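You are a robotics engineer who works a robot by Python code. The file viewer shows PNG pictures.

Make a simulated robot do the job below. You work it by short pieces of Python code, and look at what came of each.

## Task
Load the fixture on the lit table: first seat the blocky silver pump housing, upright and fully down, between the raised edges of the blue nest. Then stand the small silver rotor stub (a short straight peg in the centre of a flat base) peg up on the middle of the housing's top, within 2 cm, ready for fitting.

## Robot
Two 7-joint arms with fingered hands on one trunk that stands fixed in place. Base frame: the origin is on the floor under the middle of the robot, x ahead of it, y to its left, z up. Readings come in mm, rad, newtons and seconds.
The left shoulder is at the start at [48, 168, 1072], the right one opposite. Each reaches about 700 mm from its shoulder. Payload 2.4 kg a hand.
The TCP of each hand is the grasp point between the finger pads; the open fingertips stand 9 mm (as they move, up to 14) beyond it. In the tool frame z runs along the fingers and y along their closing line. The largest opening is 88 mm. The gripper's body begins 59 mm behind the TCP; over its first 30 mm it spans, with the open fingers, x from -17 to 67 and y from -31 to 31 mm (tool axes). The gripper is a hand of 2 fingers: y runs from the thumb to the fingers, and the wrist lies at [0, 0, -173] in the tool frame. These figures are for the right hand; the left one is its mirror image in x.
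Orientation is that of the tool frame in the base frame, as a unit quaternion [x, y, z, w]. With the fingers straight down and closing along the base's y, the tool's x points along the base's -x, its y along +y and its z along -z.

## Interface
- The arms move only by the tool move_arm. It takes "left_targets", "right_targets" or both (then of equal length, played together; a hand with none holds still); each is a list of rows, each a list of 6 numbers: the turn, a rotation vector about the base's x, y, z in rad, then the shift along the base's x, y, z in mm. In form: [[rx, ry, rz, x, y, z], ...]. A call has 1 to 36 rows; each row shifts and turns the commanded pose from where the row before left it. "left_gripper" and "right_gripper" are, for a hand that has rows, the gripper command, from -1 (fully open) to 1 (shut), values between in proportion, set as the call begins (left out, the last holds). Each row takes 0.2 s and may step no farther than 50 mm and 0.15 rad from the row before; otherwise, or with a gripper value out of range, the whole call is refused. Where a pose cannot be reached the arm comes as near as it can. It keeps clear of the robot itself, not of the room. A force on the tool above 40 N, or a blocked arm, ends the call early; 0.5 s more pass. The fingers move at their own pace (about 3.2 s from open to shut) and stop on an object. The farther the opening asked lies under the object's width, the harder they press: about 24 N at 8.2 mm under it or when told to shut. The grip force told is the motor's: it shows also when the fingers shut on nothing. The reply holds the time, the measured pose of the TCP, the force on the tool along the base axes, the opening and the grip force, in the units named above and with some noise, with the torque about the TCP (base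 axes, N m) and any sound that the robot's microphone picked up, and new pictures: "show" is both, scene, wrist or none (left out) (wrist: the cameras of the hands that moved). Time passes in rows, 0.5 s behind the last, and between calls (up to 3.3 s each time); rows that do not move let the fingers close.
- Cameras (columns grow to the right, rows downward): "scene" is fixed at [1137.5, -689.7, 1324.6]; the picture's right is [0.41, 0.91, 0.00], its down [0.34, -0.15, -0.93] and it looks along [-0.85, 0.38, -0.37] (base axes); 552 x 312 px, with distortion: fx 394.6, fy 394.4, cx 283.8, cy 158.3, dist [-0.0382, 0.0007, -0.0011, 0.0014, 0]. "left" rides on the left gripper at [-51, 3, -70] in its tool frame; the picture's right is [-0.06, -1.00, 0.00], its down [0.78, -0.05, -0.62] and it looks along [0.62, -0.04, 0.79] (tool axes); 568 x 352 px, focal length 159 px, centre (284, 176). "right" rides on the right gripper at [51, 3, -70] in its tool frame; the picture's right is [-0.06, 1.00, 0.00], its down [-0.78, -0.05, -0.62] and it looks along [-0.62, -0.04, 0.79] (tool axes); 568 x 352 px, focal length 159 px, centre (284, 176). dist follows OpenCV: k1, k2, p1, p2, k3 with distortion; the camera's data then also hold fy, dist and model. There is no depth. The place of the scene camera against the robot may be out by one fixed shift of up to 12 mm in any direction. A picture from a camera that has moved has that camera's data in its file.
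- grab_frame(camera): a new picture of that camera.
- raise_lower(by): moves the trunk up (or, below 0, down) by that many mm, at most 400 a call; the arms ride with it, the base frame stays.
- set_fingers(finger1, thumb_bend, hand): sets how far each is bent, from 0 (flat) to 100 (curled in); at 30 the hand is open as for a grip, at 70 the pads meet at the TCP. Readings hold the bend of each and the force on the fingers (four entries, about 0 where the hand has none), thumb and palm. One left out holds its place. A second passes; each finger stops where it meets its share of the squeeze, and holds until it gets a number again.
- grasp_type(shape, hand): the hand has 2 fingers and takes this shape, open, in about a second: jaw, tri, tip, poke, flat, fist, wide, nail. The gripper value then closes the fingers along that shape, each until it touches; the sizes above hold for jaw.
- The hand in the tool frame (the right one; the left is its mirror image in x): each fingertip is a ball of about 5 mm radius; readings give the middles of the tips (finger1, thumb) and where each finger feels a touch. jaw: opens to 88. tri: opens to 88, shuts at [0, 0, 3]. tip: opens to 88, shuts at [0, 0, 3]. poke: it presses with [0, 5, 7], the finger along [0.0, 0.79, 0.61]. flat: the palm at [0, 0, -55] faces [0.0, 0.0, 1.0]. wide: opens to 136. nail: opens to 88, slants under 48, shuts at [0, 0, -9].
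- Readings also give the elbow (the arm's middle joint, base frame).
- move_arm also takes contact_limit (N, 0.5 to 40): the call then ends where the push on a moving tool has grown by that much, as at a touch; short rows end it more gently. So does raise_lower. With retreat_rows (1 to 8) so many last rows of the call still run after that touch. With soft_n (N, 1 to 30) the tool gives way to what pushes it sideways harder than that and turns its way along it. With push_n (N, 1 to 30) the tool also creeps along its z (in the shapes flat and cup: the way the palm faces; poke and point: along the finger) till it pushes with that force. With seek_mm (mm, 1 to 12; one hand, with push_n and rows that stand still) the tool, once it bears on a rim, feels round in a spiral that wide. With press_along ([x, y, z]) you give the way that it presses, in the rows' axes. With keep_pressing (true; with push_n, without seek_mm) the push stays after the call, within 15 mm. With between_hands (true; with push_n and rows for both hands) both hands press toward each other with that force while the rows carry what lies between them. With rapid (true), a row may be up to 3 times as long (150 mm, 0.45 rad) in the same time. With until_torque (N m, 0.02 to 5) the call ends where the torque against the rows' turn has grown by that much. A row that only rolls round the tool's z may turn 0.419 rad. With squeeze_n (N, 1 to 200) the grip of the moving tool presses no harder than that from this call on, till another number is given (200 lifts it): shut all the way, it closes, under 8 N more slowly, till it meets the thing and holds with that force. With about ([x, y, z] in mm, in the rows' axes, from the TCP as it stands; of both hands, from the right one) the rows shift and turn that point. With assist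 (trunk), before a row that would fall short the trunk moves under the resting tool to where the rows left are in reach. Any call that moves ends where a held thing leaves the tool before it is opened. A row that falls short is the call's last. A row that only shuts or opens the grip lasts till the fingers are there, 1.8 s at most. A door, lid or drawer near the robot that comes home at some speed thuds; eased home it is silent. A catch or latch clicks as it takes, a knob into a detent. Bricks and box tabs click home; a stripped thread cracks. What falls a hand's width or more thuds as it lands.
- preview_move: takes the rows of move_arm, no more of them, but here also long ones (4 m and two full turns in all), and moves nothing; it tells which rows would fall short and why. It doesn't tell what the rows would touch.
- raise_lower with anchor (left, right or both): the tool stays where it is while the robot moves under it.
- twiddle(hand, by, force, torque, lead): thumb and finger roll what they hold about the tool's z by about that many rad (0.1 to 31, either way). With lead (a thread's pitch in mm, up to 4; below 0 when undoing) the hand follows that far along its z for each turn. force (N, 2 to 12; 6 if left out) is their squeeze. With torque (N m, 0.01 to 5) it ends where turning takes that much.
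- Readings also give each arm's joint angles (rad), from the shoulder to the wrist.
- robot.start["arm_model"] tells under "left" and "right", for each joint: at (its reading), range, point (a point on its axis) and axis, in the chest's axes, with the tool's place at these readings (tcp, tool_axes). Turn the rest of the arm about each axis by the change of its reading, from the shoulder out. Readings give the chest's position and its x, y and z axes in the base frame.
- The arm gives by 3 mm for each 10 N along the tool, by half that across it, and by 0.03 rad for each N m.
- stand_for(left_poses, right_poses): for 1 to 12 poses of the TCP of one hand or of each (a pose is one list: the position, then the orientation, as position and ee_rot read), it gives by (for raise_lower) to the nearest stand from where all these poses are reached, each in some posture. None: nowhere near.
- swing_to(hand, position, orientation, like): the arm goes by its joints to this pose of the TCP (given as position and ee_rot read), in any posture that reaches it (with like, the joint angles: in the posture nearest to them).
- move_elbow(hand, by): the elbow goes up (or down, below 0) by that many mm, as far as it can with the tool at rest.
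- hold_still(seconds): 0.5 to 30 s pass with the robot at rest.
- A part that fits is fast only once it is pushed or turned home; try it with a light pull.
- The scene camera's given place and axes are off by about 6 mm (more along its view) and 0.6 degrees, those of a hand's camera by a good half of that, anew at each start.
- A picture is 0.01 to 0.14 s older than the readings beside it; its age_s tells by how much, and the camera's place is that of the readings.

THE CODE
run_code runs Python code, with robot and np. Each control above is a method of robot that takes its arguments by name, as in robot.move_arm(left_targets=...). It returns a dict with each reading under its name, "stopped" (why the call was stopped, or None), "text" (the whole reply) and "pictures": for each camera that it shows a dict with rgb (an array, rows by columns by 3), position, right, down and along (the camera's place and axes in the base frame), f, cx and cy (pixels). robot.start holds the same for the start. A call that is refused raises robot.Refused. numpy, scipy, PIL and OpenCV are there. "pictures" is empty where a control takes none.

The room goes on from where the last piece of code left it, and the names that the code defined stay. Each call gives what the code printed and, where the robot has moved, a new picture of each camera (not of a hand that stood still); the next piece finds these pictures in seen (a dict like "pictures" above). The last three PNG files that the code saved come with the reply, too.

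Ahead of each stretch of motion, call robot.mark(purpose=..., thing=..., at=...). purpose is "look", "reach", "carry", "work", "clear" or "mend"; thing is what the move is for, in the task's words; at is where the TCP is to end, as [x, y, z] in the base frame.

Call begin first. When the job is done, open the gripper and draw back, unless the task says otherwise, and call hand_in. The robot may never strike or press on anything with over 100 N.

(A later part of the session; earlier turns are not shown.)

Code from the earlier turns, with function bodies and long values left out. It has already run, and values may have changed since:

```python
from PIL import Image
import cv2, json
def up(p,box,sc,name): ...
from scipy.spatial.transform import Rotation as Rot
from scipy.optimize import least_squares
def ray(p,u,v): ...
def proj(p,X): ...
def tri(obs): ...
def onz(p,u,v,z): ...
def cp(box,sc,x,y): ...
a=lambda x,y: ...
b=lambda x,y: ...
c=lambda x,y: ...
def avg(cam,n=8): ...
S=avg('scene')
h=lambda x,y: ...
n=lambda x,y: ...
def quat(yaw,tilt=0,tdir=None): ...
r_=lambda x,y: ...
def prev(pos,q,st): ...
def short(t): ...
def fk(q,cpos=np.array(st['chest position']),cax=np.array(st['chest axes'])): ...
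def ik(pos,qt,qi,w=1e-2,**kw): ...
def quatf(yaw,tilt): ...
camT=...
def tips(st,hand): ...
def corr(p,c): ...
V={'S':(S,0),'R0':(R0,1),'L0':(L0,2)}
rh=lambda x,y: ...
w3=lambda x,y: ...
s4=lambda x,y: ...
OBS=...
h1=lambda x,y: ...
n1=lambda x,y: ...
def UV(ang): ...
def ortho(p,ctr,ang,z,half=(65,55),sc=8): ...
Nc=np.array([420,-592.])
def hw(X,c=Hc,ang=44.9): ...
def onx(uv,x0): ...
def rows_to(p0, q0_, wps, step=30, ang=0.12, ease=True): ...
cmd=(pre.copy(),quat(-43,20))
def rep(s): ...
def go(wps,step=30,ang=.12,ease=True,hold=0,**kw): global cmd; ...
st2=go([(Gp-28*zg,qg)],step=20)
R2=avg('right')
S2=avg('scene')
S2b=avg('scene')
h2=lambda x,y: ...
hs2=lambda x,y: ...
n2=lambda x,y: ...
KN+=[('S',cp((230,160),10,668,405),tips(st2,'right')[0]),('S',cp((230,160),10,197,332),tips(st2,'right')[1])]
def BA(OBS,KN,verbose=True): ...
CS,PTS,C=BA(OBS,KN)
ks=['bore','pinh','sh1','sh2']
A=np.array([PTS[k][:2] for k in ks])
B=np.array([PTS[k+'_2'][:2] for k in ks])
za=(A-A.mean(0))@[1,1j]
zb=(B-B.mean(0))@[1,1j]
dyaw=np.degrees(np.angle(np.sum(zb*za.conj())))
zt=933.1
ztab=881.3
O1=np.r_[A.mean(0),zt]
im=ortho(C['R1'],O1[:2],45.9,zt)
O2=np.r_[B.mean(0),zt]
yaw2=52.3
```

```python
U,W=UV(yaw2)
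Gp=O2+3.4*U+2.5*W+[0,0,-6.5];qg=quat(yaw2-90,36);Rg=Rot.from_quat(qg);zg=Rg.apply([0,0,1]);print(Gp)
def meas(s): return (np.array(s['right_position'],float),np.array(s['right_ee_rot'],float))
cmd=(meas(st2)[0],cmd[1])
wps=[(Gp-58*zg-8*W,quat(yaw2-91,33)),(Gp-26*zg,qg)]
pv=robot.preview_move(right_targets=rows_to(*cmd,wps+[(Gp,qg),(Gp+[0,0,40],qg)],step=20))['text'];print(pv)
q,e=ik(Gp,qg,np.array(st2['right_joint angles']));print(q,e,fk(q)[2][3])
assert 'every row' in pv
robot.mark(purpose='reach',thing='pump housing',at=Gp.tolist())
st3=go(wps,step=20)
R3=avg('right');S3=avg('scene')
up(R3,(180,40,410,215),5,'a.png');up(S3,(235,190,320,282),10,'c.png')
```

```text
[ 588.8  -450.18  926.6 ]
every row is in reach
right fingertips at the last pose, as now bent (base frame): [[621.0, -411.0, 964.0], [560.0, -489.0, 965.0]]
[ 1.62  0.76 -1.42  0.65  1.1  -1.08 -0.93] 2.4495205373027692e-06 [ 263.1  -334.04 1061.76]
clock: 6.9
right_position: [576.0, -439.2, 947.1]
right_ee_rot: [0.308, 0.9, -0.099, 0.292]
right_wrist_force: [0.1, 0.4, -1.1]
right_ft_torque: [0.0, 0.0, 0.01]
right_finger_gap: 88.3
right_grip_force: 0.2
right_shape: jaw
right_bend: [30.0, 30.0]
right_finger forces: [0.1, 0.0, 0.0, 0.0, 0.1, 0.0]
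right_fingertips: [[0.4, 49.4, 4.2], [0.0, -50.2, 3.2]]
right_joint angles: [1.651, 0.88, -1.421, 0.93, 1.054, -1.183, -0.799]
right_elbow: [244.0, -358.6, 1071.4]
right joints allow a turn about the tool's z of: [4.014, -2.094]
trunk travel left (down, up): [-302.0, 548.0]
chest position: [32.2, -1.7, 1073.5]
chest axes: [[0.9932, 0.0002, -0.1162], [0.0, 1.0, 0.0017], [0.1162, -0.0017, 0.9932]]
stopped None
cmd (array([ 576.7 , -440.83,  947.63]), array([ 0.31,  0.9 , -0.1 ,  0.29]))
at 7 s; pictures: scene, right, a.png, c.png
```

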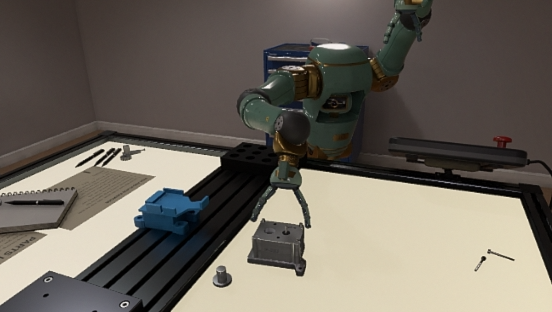

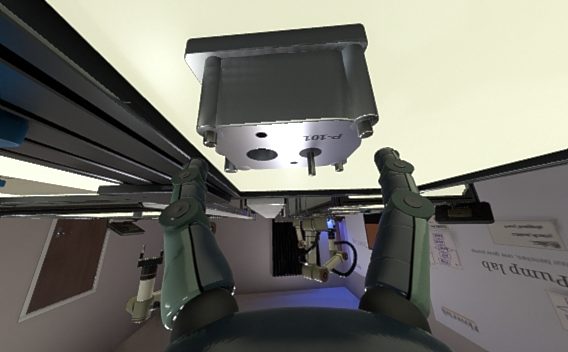

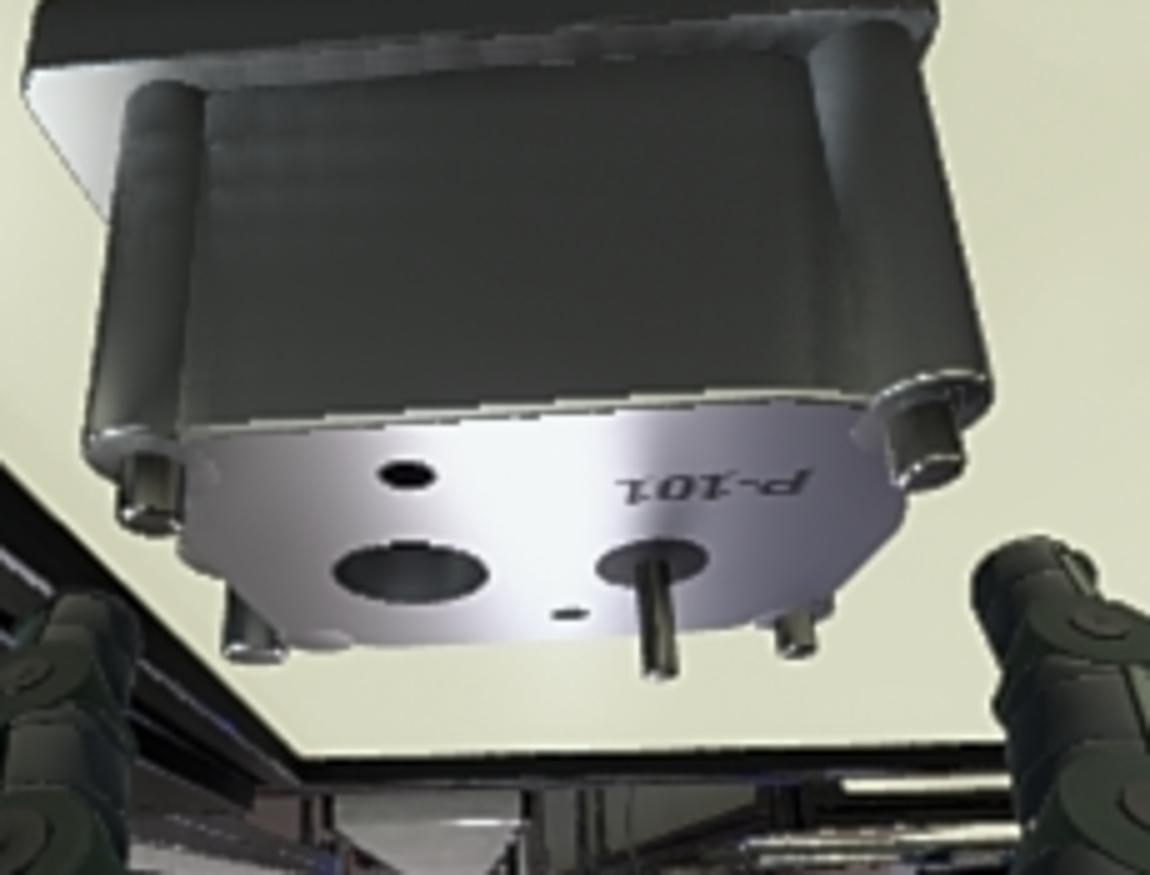

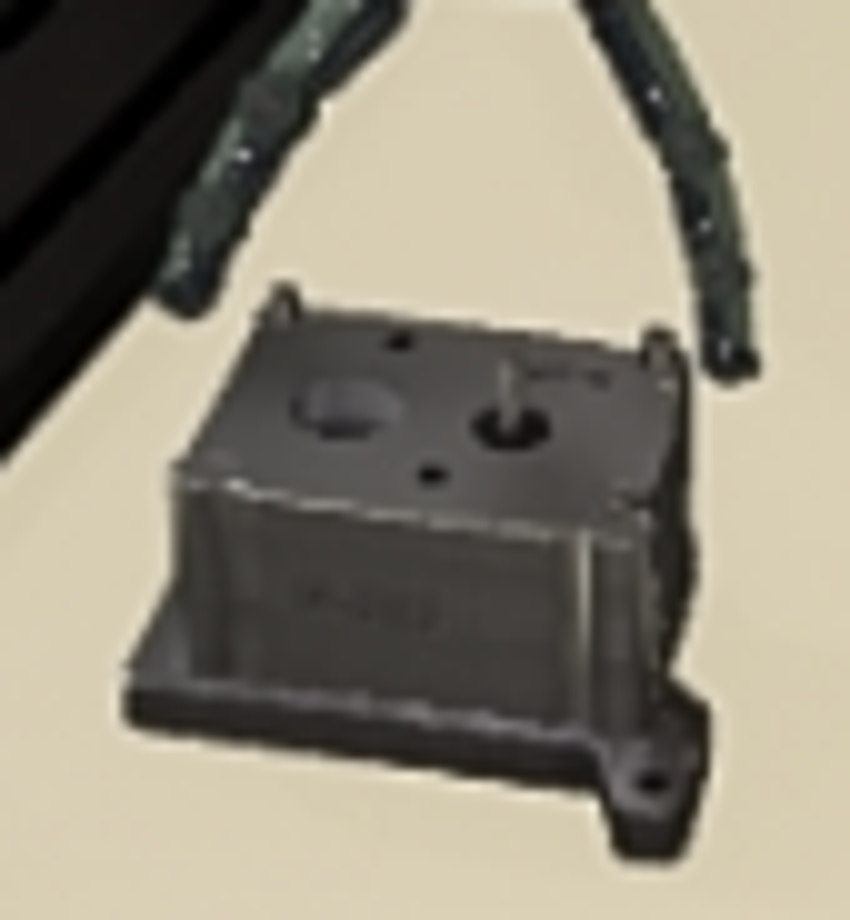

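```python
V['R3']=(R3,1);h3=lambda x,y:cp((180,40),5,x,y)
OBS['bore_2']['R3']=h3(411,574);OBS['pinh_2']['R3']=h3(652,564);OBS['sh1_2']['R3']=h3(569,614);OBS['sh2_2']['R3']=h3(407,474)
OBS['pintop_2']={'R3':h3(660,672),'R2':h2(783,775)}
OBS['stubtop']['R3']=h3(254,655)
KN+=[('S',cp((235,190),10,730,355),tips(st3,'right')[0]),('S',cp((235,190),10,186,288),tips(st3,'right')[1])]
KN=[k for k in KN if k[0]!='R1']+[('T',cp((355,135),9,277,200),np.array(st3['right_fingertips'][0])),('T',cp((150,135),9,408,290),np.array(st3['right_fingertips'][1]))]
CS,PTS,C=BA(OBS,KN,False)
for k in ['bore_2','pinh_2','sh1_2','sh2_2','pintop_2','stubtop','stubbase']: print(k,PTS[k],[(proj(C[v],PTS[k])[0]-uv).round(1).tolist() for v,uv in OBS[k].items()])
O2=np.mean([PTS[k+'_2'] for k in ks],0);print(O2)
def mat(p): return np.array([p['right'],p['down'],p['along']]).T
def toolpose(c):
    R=mat(c)@mat(C['T']).T;return c['position']-R@C['T']['position'],R
tp,tR=toolpose(C['R3']);print('tcp est',tp,hw(tp,O2[:2],yaw2),'read',hw(st3['right_position'],O2[:2],yaw2))
e1=[onz(C['R3'],*p,ztab) for p in [(189,39.3),(361,23.3)]];print(np.degrees(np.arctan2(*(e1[1]-e1[0])[1::-1])))
cT=C['T']
print('inner',onx(h3(972,575),-2),onx(h3(142,625),-2))
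print('edges in tool',[tR.T@(onz(C['R3'],*h3(*p),O2[2])-tp) for p in [(905,520),(870,565),(835,590),(180,548),(225,585),(265,620)]])
Image.fromarray(ortho(C['R3'],O2[:2],yaw2,O2[2])).save('a.png')
```

```text
[[ 0.75  9.15  9.7 ]
 [-2.65  1.41  6.12]
 [ 0.94  3.96  1.62]] [[-0.34  0.2   0.48]
 [-0.16  0.07 -0.01]
 [-0.52  0.06 -0.09]]
bore_2 [ 578.56 -462.89  932.58] [[-0.1, -0.1], [-0.0, 0.0], [0.1, -0.0]]
pinh_2 [ 596.93 -438.99  933.06] [[0.0, 0.0], [0.0, 0.0], [-0.0, -0.0]]
sh1_2 [ 604.02 -457.32  932.86] [[-0.1, -0.0], [0.0, -0.1], [0.0, 0.0]]
sh2_2 [ 561.9  -444.92  932.84] [[0.1, 0.1], [0.1, -0.0], [-0.1, 0.0]]
pintop_2 [ 596.35 -438.84  947.26] [[-0.0, 0.1], [0.0, -0.1]]
stubtop [ 617.09 -564.01  911.04] [[0.1, 0.0], [-0.1, 0.1], [-0.1, 0.1], [0.0, -0.0], [-0.0, -0.1]]
stubbase [ 612.31 -562.09  885.87] [[0.1, 0.1], [0.3, 0.0], [-0.3, 0.1], [-0.0, 0.1]]
[ 585.35 -451.03  932.83]
tcp est [ 576.34 -439.75  947.15] [  3.4 -14.  947.2] read [  3.6 -14.6 947.1]
52.73587156063242
inner [-2.  47.  10.2] [ -2.  -46.1   9. ]
edges in tool [array([ 2.08, 41.08, 16.2 ]), array([-8.08, 41.7 , 23.57]), array([-14.7 ,  39.95,  28.39]), array([  4.66, -41.34,  14.39]), array([ -4.23, -40.66,  20.85]), array([-14.76, -40.31,  28.5 ])]
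at 7 s; pictures: a.png
```

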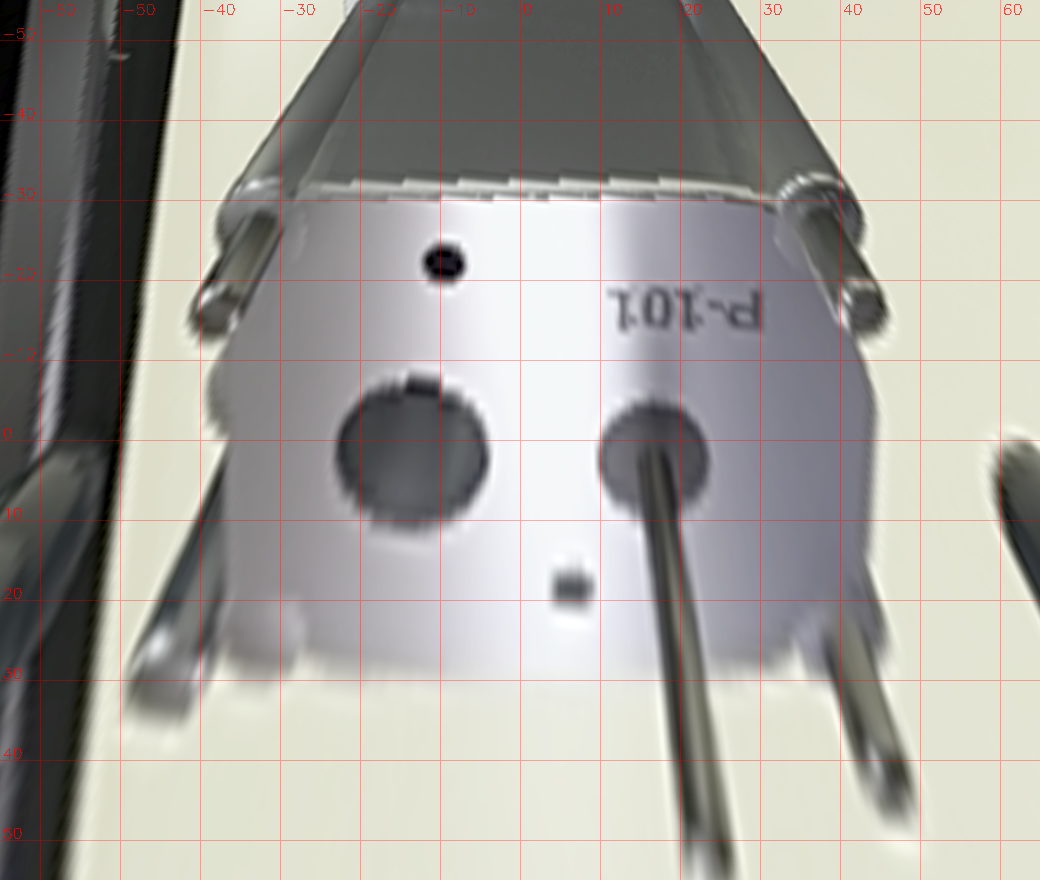

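```python
cmd=(meas(st3)[0],qg)
Gp=cmd[0]+16.8*W+0.4*U+[0,0,-21]
st4=go([(Gp,qg)],step=5,ease=False,contact_limit=6)
assert not st4['stopped']
st5=robot.move_arm(right_targets=[[0]*6]*3,right_gripper=1);rep(st5)
R5=avg('right');S5=avg('scene')
up(R5,(130,0,450,230),4,'a.png');up(S5,(235,190,320,282),10,'c.png')
```

```text
clock: 8.7
right_position: [590.3, -449.9, 926.6]
right_ee_rot: [0.309, 0.9, -0.1, 0.291]
right_wrist_force: [-1.3, 0.1, -0.4]
right_ft_torque: [-0.01, -0.02, -0.02]
right_finger_gap: 88.3
right_grip_force: 0.1
right_shape: jaw
right_bend: [30.0, 30.0]
right_finger forces: [0.1, 0.1, 0.0, 0.0, 0.7, 0.1]
right_fingertips: [[0.4, 49.4, 4.2], [0.0, -50.2, 3.2]]
right_touch: [-, [1.8, -42.0, -8.9]]
right_joint angles: [1.618, 0.775, -1.405, 0.698, 1.079, -1.091, -0.908]
right_elbow: [262.2, -336.8, 1061.2]
right joints allow a turn about the tool's z of: [4.014, -2.094]
trunk travel left (down, up): [-302.0, 548.0]
chest position: [32.2, -1.7, 1073.5]
chest axes: [[0.9932, 0.0001, -0.1162], [0.0, 1.0, 0.0016], [0.1162, -0.0016, 0.9932]]
stopped None
cmd (array([ 589.54, -449.16,  926.1 ]), array([ 0.31,  0.9 , -0.1 ,  0.29]))
clock: 10.0
right_position: [590.6, -449.0, 927.3]
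right_ee_rot: [0.307, 0.9, -0.102, 0.291]
right_wrist_force: [-1.2, -1.8, 3.7]
right_mean force: [-0.83, -0.69, 1.57]
right_ft_torque: [-0.04, 0.08, 0.06]
right_finger_gap: 80.4
right_grip_force: 24.0
right_shape: jaw
right_bend: [36.0, 32.0]
right_finger forces: [24.4, 0.0, 0.1, 0.1, 27.8, 0.0]
right_fingertips: [[-0.1, 43.5, 3.7], [-0.4, -44.9, 4.4]]
right_touch: [[0.6, 41.1, 3.0], [0.6, -42.2, -5.4]]
right_joint angles: [1.618, 0.771, -1.407, 0.691, 1.077, -1.093, -0.913]
right_elbow: [262.0, -333.7, 1062.9]
right joints allow a turn about the tool's z of: [4.014, -2.094]
trunk travel left (down, up): [-302.0, 548.0]
chest position: [31.7, -1.7, 1073.6]
chest axes: [[0.9933, 0.0, -0.1158], [0.0001, 1.0, 0.0017], [0.1158, -0.0017, 0.9933]]
stopped None
at 10 s; pictures: scene, right, a.png, c.png
```

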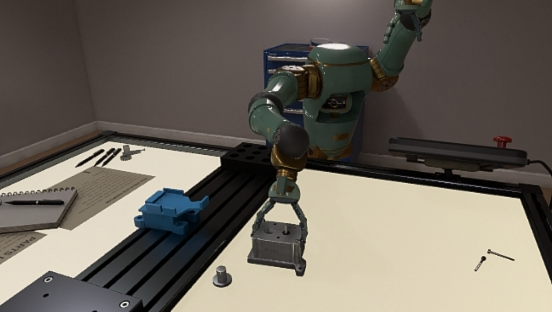

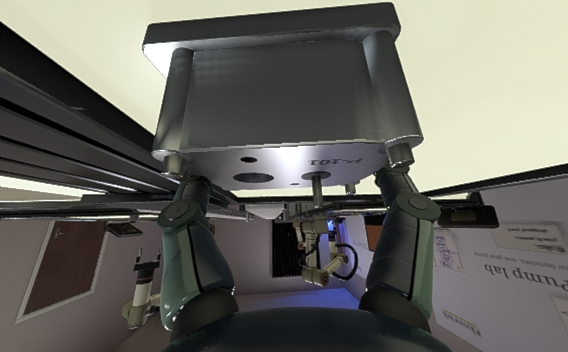

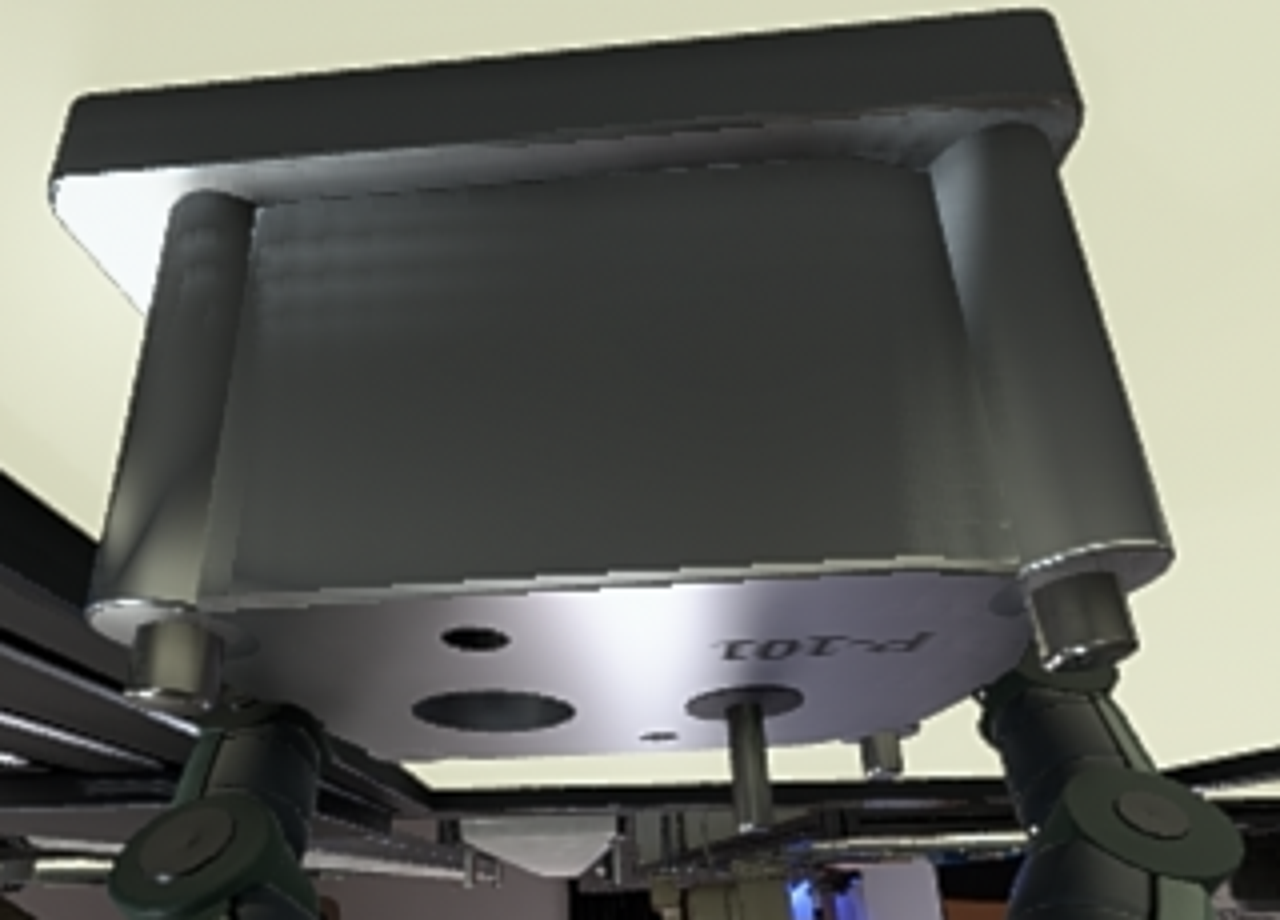

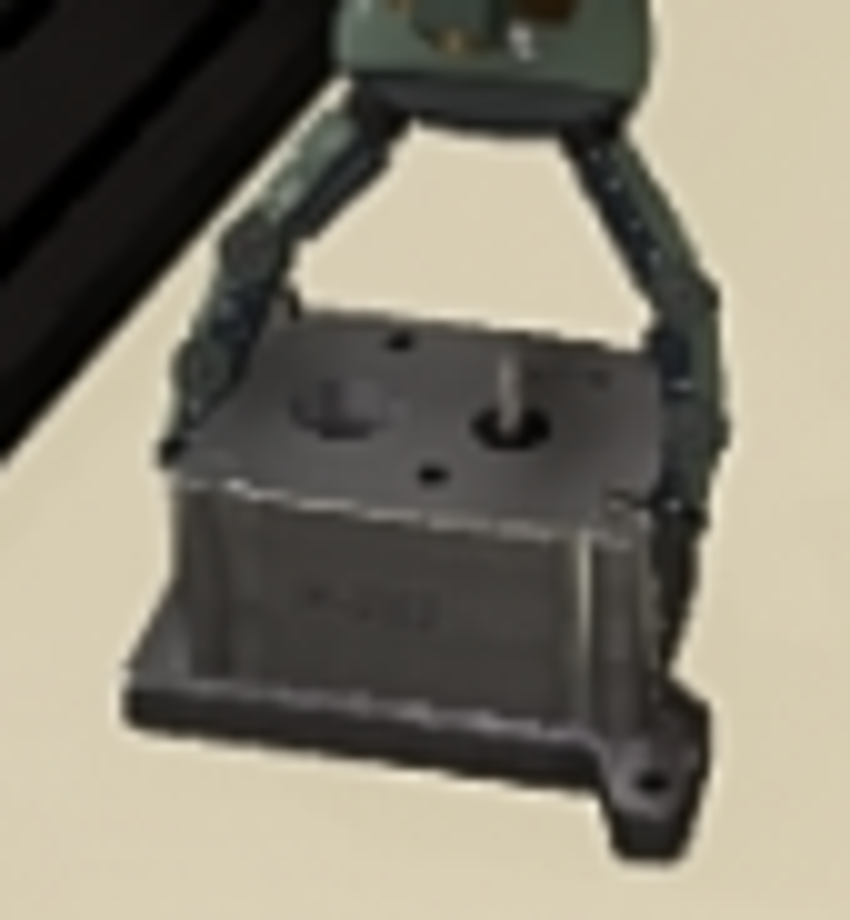

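```python
Un,Wn=UV(50.3)
for k in PTS:
    if k[:3] in('far','blo','flo','tab','nea'): print(k,hw(PTS[k],Nc,50.3))
Np=np.r_[Nc,943.9+46]+(6.5+1.4+4.5)*Un+(7.7+.2+3)*Wn;qn=quat(50.3-90,36);print(Np)
robot.mark(purpose='carry',thing='pump housing',at=Np.tolist())
st6=go([(Gp+[0,0,30]-4*W,qg)],step=9,hold=2)
R6=avg('right');S6=avg('scene')
up(R6,(130,0,450,230),4,'a.png');up(S6,(235,175,320,267),10,'c.png')
```

```text
tab [ 58.  -17.3 954.6]
nearwallL [-39.5  47.4 958.1]
farOR [ -3.2 -32.1 952.9]
farIR [ -3.2 -27.9 952.8]
farOL [-48.1 -32.1 952.9]
blockI [-40.5  24.4 949.6]
blockO [-57.1  25.2 949.7]
floorc [ 10.8 -22.7 944. ]
floorL [-57.7  47.9 943.7]
nearIL [-39.9  44.  957.4]
nearIR [ -8.4  43.7 957.8]
nearOR [ -8.5  47.7 957.8]
near2IL [ -5.6  45.1 955.2]
tabI [ 54.5 -17.6 954.7]
nearILb [-41.4  44.1 944.3]
blockIb [-43.1  26.4 943.8]
tabIb [ 54.2 -17.9 944.3]
[ 436.31 -589.42  989.9 ]
clock: 12.1
right_position: [589.1, -445.4, 956.2]
right_ee_rot: [0.309, 0.9, -0.1, 0.291]
right_wrist_force: [-0.3, -0.6, -7.5]
right_mean force: [-0.2, -0.07, -7.07]
right_ft_torque: [0.0, -0.05, 0.0]
right_finger_gap: 80.4
right_grip_force: 24.3
right_shape: jaw
right_bend: [36.0, 33.0]
right_finger forces: [24.9, 0.0, 0.0, 0.0, 25.3, 0.1]
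right_fingertips: [[-0.1, 43.5, 3.7], [-0.4, -44.9, 4.4]]
right_touch: [[-0.7, 40.8, 3.3], [-0.4, -41.2, -3.3]]
right_joint angles: [1.679, 0.794, -1.393, 0.752, 1.065, -1.173, -0.904]
right_elbow: [255.4, -343.1, 1072.2]
right joints allow a turn about the tool's z of: [4.014, -2.094]
trunk travel left (down, up): [-302.0, 548.0]
chest position: [33.6, -2.4, 1074.7]
chest axes: [[0.9931, 0.0003, -0.1172], [0.0, 1.0, 0.0023], [0.1172, -0.0023, 0.9931]]
stopped None
cmd (array([ 586.37, -446.71,  956.1 ]), array([ 0.31,  0.9 , -0.1 ,  0.29]))
at 12 s; pictures: scene, right, a.png, c.png
```

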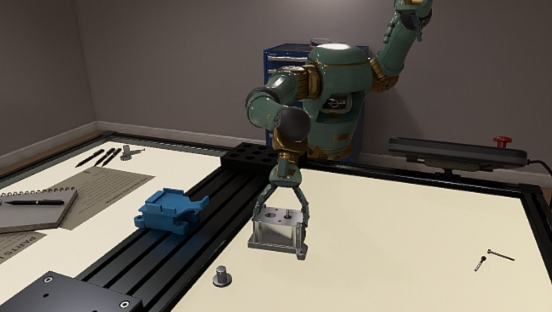

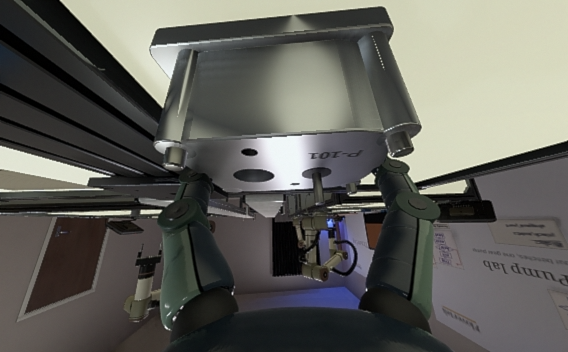

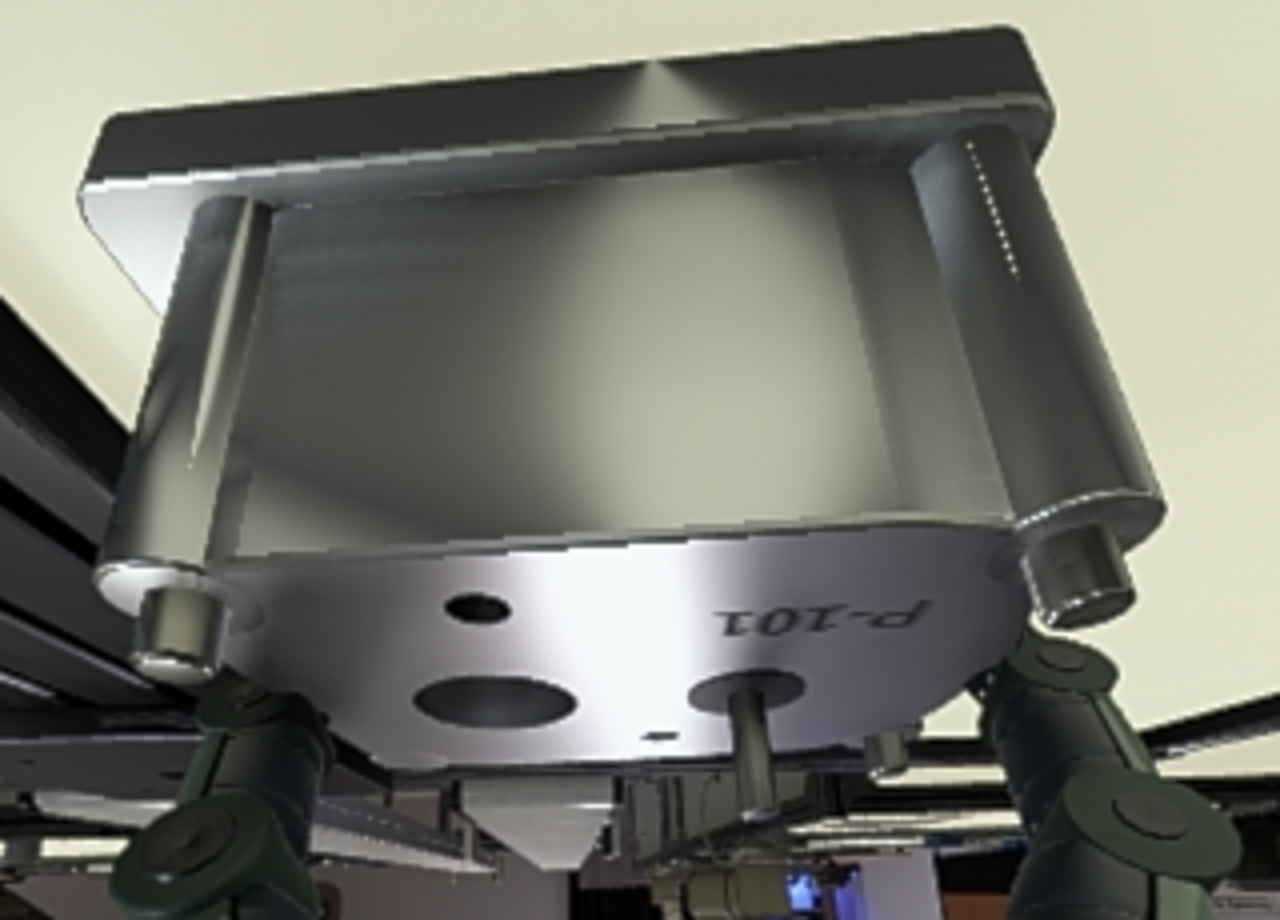

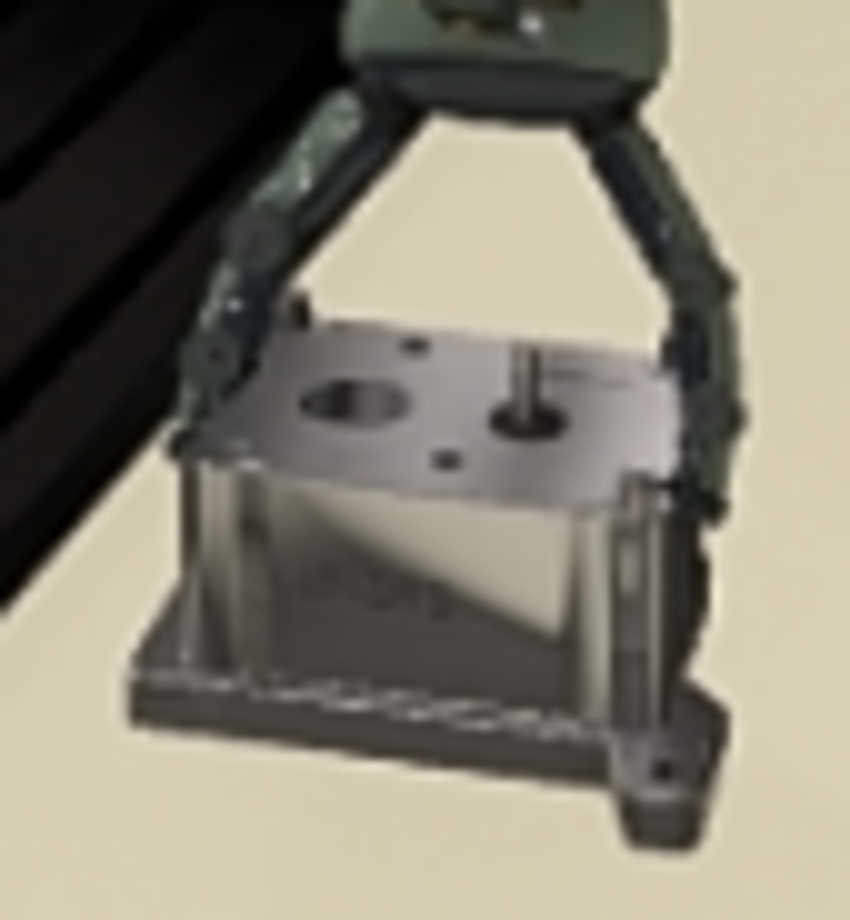

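```python
V['R5']=(R5,1);h5=lambda x,y:cp((130,0),4,x,y)
U,W=UV(52.5)
RH2=np.array([U,-W,[0,0,1]]).T   # housing axes: x=U, y=-W (toward robot), z up
f5={'bore':h5(493,711),'pinh':h5(745,703),'sh1':h5(659,736),'sh2':h5(475,639),'pintop':h5(753,827),'pL':h5(170,698),'pR':h5(1090,655),'pF':h5(883,773),'fL':h5(80,94),'fR':h5(1046,8)}
f3={'pL':h3(150,520),'pR':h3(930,470),'pF':h3(797,650),'fL':(188.6,39.4),'fR':(361.5,23.4)}
MD={k:RH2.T@(PTS[k+'_2']-O2) for k in ks+['pintop']}
f2={'pL':h2(323,654),'pF':h2(928,745)};fS={'pL':hs2(279,103),'pR':hs2(730,160)}
for k in('pL','pR','pF'):
    ob=[(C['R3'],*f3[k])]+([(C['R2'],*f2[k])] if k in f2 else [])+([(C['S'],*fS[k])] if k in fS else [])
    X,e=tri(ob);MD[k]=RH2.T@(X-O2);print(k,MD[k],e)
for k in('fL','fR'): MD[k]=RH2.T@(onz(C['R3'],*f3[k],ztab)-O2);print(k,MD[k])
MD['earh']=RH2.T@(onz(C['S'],*hs2(720,698),ztab+8.5)-O2);MD['oL']=RH2.T@(onz(C['S'],*hs2(92,632),ztab)-O2)
def fitH(obs,O,ang=52.5):
    U,W=UV(ang);R0_=np.array([U,-W,[0,0,1]]).T
    def f(x):
        R=R0_@Rot.from_rotvec(x[3:]).as_matrix()
        return np.concatenate([proj(c,O+x[:3]+R@MD[k])[0]-uv for c,d in obs for k,uv in d.items()])
    r=least_squares(f,np.zeros(6),x_scale=[1,1,1,.01,.01,.01]);print('rot deg',np.degrees(r.x[3:]),'rms',r.fun.std().round(2))
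    return O+r.x[:3],R0_@Rot.from_rotvec(r.x[3:]).as_matrix()
c5=corr(R5,CS[1]);H5=fitH([(c5,f5)],O2);tp,tR=toolpose(c5);print(H5[0],'tcp in housing',H5[1].T@(tp-H5[0]))
f6={'bore':h5(495,701),'pinh':h5(747,692),'sh1':h5(660,736),'sh2':h5(478,608),'pintop':h5(760,815),'pL':h5(173,667),'pR':h5(1086,609),'pF':h5(888,773),'fL':h5(113,114),'fR':h5(1012,25)}
c6=corr(R6,CS[1]);H6=fitH([(c6,f6)],O2+[0,0,30]);tp,tR=toolpose(c6);print(H6[0],'tcp in housing',H6[1].T@(tp-H6[0]))
s6=lambda x,y:cp((235,175),10,x,y)
g6={'bore':s6(356,402),'pinh':s6(528,421),'sh1':s6(447,460),'sh2':s6(416,346),'earh':s6(664,770),'oL':s6(131,724)}
print([(proj(C['S'],H6[0]+H6[1]@MD[k])[0]-uv).round(1).tolist() for k,uv in g6.items()])
print('touch in housing',[H6[1].T@(tp+tR@np.array(t)-H6[0]) for t in st6['right_touch']])
```

```text
pL [-32.44  26.72   5.87] [0.4, 0.1, 0.3]
pR [37.48 26.43  5.17] [0.0, 0.0]
pF [ 36.01 -11.89   9.37] [0.0, 0.0]
fL [-45.27  32.76 -51.53]
fR [ 42.49  33.05 -51.53]
rot deg [ 0.59 -0.02 -0.36] rms 0.89
[ 584.92 -451.45  933.78] tcp in housing [ 4.18 -3.85 -5.29]
rot deg [-3.12  0.39 -0.2 ] rms 0.7
[ 582.62 -447.25  961.8 ] tcp in housing [ 3.97 -3.83 -4.38]
[[-0.1, 0.3], [-0.5, 0.1], [-0.4, 0.1], [-0.5, -0.0], [-0.5, 0.4], [-0.4, 0.0]]
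touch in housing [array([44.77, -6.31, -6.58]), array([-37.24,  -2.27,  -1.59])]
at 12 s; pictures: none, as the robot has not moved
```

```python
for d in (f5,f6): d.pop('pF')
H5=fitH([(c5,f5)],O2);tp,tR=toolpose(c5);print(H5[0],'tcp in housing',H5[1].T@(tp-H5[0]))
H6=fitH([(c6,f6)],O2+[0,0,30]);tp,tR=toolpose(c6);print(H6[0],'tcp in housing',H6[1].T@(tp-H6[0]),tp)
R6b=avg('right')
def track(pa,pb,d,r=9,sr=14):
    ga=cv2.cvtColor(pa['rgb'],cv2.COLOR_RGB2GRAY);gb=cv2.cvtColor(pb['rgb'],cv2.COLOR_RGB2GRAY)
    p=np.array(list(d.values()),np.float32)[:,None]
    q,ok,_=cv2.calcOpticalFlowPyrLK(ga,gb,p,None,winSize=(21,21),maxLevel=1)
    return {k:tuple(v[0]) for k,v in zip(d,q)}
t=track(R6,R6b,f6);print({k:(np.array(t[k])-f6[k]).round(2).tolist() for k in t})
print({k:(proj(c5,H5[0]+H5[1]@MD[k])[0]-uv).round(1).tolist() for k,uv in f5.items()})
print({k:(proj(c6,H6[0]+H6[1]@MD[k])[0]-uv).round(1).tolist() for k,uv in f6.items()})
```

```text
rot deg [ 0.35 -0.13 -0.26] rms 0.62
[ 584.79 -451.33  933.97] tcp in housing [ 4.15 -4.02 -5.51]
rot deg [-3.23  0.35 -0.12] rms 0.64
[ 582.56 -447.16  961.89] tcp in housing [ 3.93 -3.92 -4.49] [ 588.24 -446.62  957.6 ]
{'bore': [-0.09, -0.0], 'pinh': [0.02, -0.0], 'sh1': [0.03, 0.01], 'sh2': [-0.02, -0.0], 'pintop': [-0.01, 0.0], 'pL': [-0.0, 0.0], 'pR': [-0.01, -0.0], 'fL': [0.01, 0.01], 'fR': [-0.01, 0.01]}
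{'bore': [0.6, -0.3], 'pinh': [-0.2, -0.0], 'sh1': [-0.4, -0.2], 'sh2': [0.4, -0.3], 'pintop': [0.1, -1.1], 'pL': [-1.2, 1.0], 'pR': [-0.3, -0.6], 'fL': [0.1, 0.5], 'fR': [1.1, 0.6]}
{'bore': [0.6, 0.2], 'pinh': [-0.3, -0.0], 'sh1': [-0.1, -0.4], 'sh2': [0.3, 0.3], 'pintop': [-0.6, -1.5], 'pL': [-0.8, 0.2], 'pR': [0.2, -0.5], 'fL': [-0.4, 0.8], 'fR': [1.3, 0.8]}
at 12 s; pictures: none, as the robot has not moved
```

```python
cmd=(meas(st6)[0],qg)
NO=np.r_[Nc,944+51.6]+(6.8+1.4)*Un+(8.0+.2)*Wn   # housing origin when seated
Np=NO+4.2*Un+3.9*Wn+[0,0,-5];qn=quat(50.3-90,33);print(Np)
wps=[([556,-462,1003],quat(-38,35)),([490,-528,1022],quat(-39,34)),(Np+[0,0,23],qn)]
pv=robot.preview_move(right_targets=rows_to(*cmd,wps,step=22))['text'];print(pv);assert 'every row' in pv
st7=go(wps,step=22,hold=2)
R7=avg('right');S7=avg('scene')
up(R7,(110,0,470,230),3,'a.png');up(S7,(125,130,220,245),9,'c.png')
```

```text
[ 437.23 -590.19  990.6 ]
every row is in reach
right fingertips at the last pose, as now bent (base frame): [[465.0, -560.0, 1012.0], [409.0, -628.0, 1012.0]]
clock: 15.8
right_position: [436.1, -591.3, 1015.4]
right_ee_rot: [0.327, 0.902, -0.096, 0.266]
right_wrist_force: [1.1, -0.1, -7.8]
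right_mean force: [0.19, -0.02, -7.32]
right_ft_torque: [-0.01, -0.01, 0.0]
right_finger_gap: 80.1
right_grip_force: 24.0
right_shape: jaw
right_bend: [36.0, 33.0]
right_finger forces: [25.5, 0.0, 0.1, 0.1, 25.7, 0.0]
right_fingertips: [[0.4, 41.7, 4.0], [-0.4, -44.9, 4.4]]
right_touch: [[0.5, 40.1, 3.1], [0.3, -42.3, -4.7]]
right_joint angles: [1.763, 1.304, -1.264, 0.986, 1.178, -1.353, -1.236]
right_elbow: [142.4, -421.8, 1089.5]
right joints allow a turn about the tool's z of: [4.189, -1.745]
trunk travel left (down, up): [-302.0, 548.0]
chest position: [32.4, -3.4, 1074.2]
chest axes: [[0.9932, 0.0004, -0.1163], [0.0, 1.0, 0.003], [0.1163, -0.003, 0.9932]]
stopped None
cmd (array([ 437.23, -590.19, 1013.6 ]), array([ 0.33,  0.9 , -0.1 ,  0.27]))
at 16 s; pictures: scene, right, a.png, c.png
```

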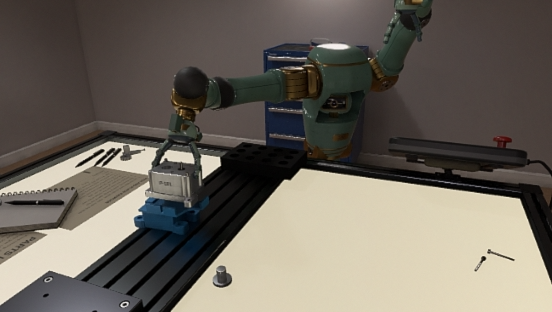

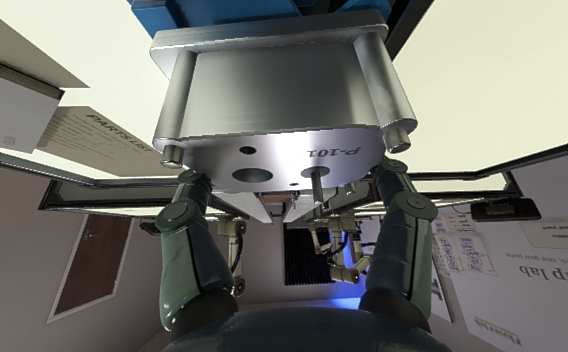

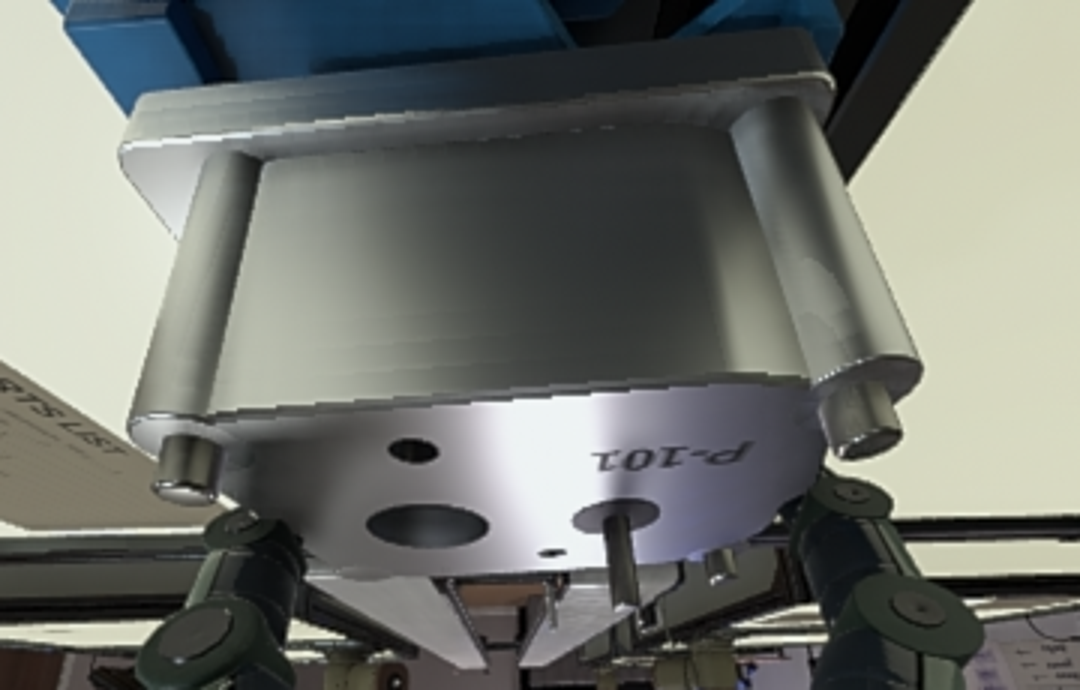

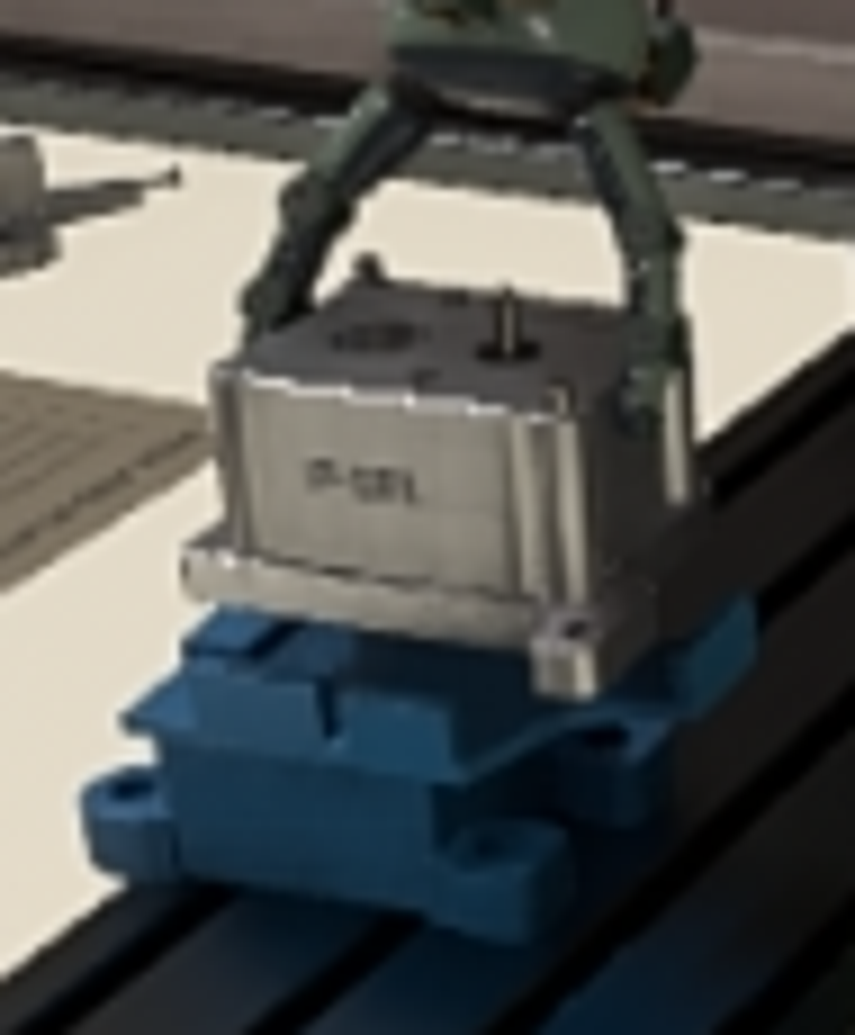

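```python
def upg(p,box,sc,name,g=.6):
    q=dict(p);q['rgb']=(255*(p['rgb']/255.)**g).astype(np.uint8);up(q,box,sc,name)
h7=lambda x,y:cp((110,0),3,x,y)
f7={'bore':h7(427,526),'pinh':h7(616,516),'sh1':h7(552,553),'sh2':h7(413,450),'pintop':h7(627,606),'pL':h7(185,494),'pR':h7(869,445),'fL':h7(145,93),'fR':h7(801,27)}
print({k:(np.array(v)-f7[k]).round(1).tolist() for k,v in track(R6,R7,f6).items()})
c7=corr(R7,CS[1]);H7=fitH([(c7,f7)],NO+[0,0,23],50.3);tp,tR=toolpose(c7);print(hw(H7[0],Nc,50.3),'target',hw(NO,Nc,50.3),'tcp in housing',H7[1].T@(tp-H7[0]),tp)
s7=lambda x,y:cp((125,130),9,x,y)
g7={'bore':s7(380,335),'pinh':s7(508,350),'sh1':s7(425,376),'sh2':s7(457,298),'earh':s7(574,628),'oL':s7(185,596),'pL':s7(368,258),'pintop':s7(508,288)}
print({k:(proj(C['S'],H7[0]+H7[1]@MD[k])[0]-uv).round(1).tolist() for k,uv in g7.items()})
def overlay(p,c,box,sc,name,lines=[],pts=[],g=.7):
    im=Image.fromarray((255*(p['rgb']/255.)**g).astype(np.uint8)).crop(box);im=np.array(im.resize((im.width*sc,im.height*sc),Image.BICUBIC))
    T=lambda X:((proj(c,np.array(X))-box[:2]+.5)*sc-.5).round().astype(np.int32)
    for L,col in lines: cv2.polylines(im,[T(L)],False,col,1,cv2.LINE_AA)
    for X in pts: cv2.circle(im,tuple(int(v) for v in T(X)[0]),3,(255,0,0),1)
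    Image.fromarray(im).save(name)
nk=[k for k in PTS if k[:3] in('far','blo','flo','tab','nea')]
overlay(R7,c7,(120,0,260,70),8,'a.png',pts=[PTS[k] for k in nk])
overlay(R7,c7,(270,0,410,70),8,'b.png',pts=[PTS[k] for k in nk])
print({k:proj(c7,PTS[k])[0].round(1).tolist() for k in nk})
overlay(S7,C['S'],(130,150,215,225),12,'c.png',pts=[PTS[k] for k in nk]+[H7[0]+H7[1]@MD[k] for k in g7])
```

```text
{'bore': [7.9, -0.4], 'pinh': [0.6, 0.1], 'sh1': [0.3, 0.1], 'sh2': [2.5, 0.0], 'pintop': [15.3, 6.8], 'pL': [-32.4, 12.9], 'pR': [-4.6, 1.1], 'fL': [-24.1, -42.2], 'fR': [40.8, -33.4]}
rot deg [-1.91  0.95 -0.01] rms 0.66
[   4.4    7.2 1019.9] target [  8.2   8.2 995.6] tcp in housing [ 4.53 -3.91 -4.31] [ 434.29 -592.41 1015.66]
{'bore': [-0.4, 0.3], 'pinh': [-0.3, 0.2], 'sh1': [-0.6, 0.0], 'sh2': [-0.6, 0.1], 'earh': [0.1, 0.8], 'oL': [-0.3, 0.2], 'pL': [-0.3, -0.3], 'pintop': [-0.9, -0.1]}
{'tab': [392.0, 10.4], 'nearwallL': [230.2, 122.5], 'farOR': [247.8, -29.2], 'farIR': [250.6, -13.3], 'farOL': [133.2, -17.8], 'blockI': [218.0, 92.7], 'blockO': [196.3, 95.2], 'floorc': [285.1, -10.6], 'floorL': [211.3, 110.5], 'nearIL': [228.2, 119.3], 'nearIR': [265.9, 117.0], 'nearOR': [266.5, 120.2], 'near2IL': [269.5, 115.3], 'tabI': [384.4, 10.4], 'nearILb': [227.8, 106.7], 'blockIb': [216.5, 89.1], 'tabIb': [378.7, -4.2]}
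at 16 s; pictures: a.png, b.png, c.png
```

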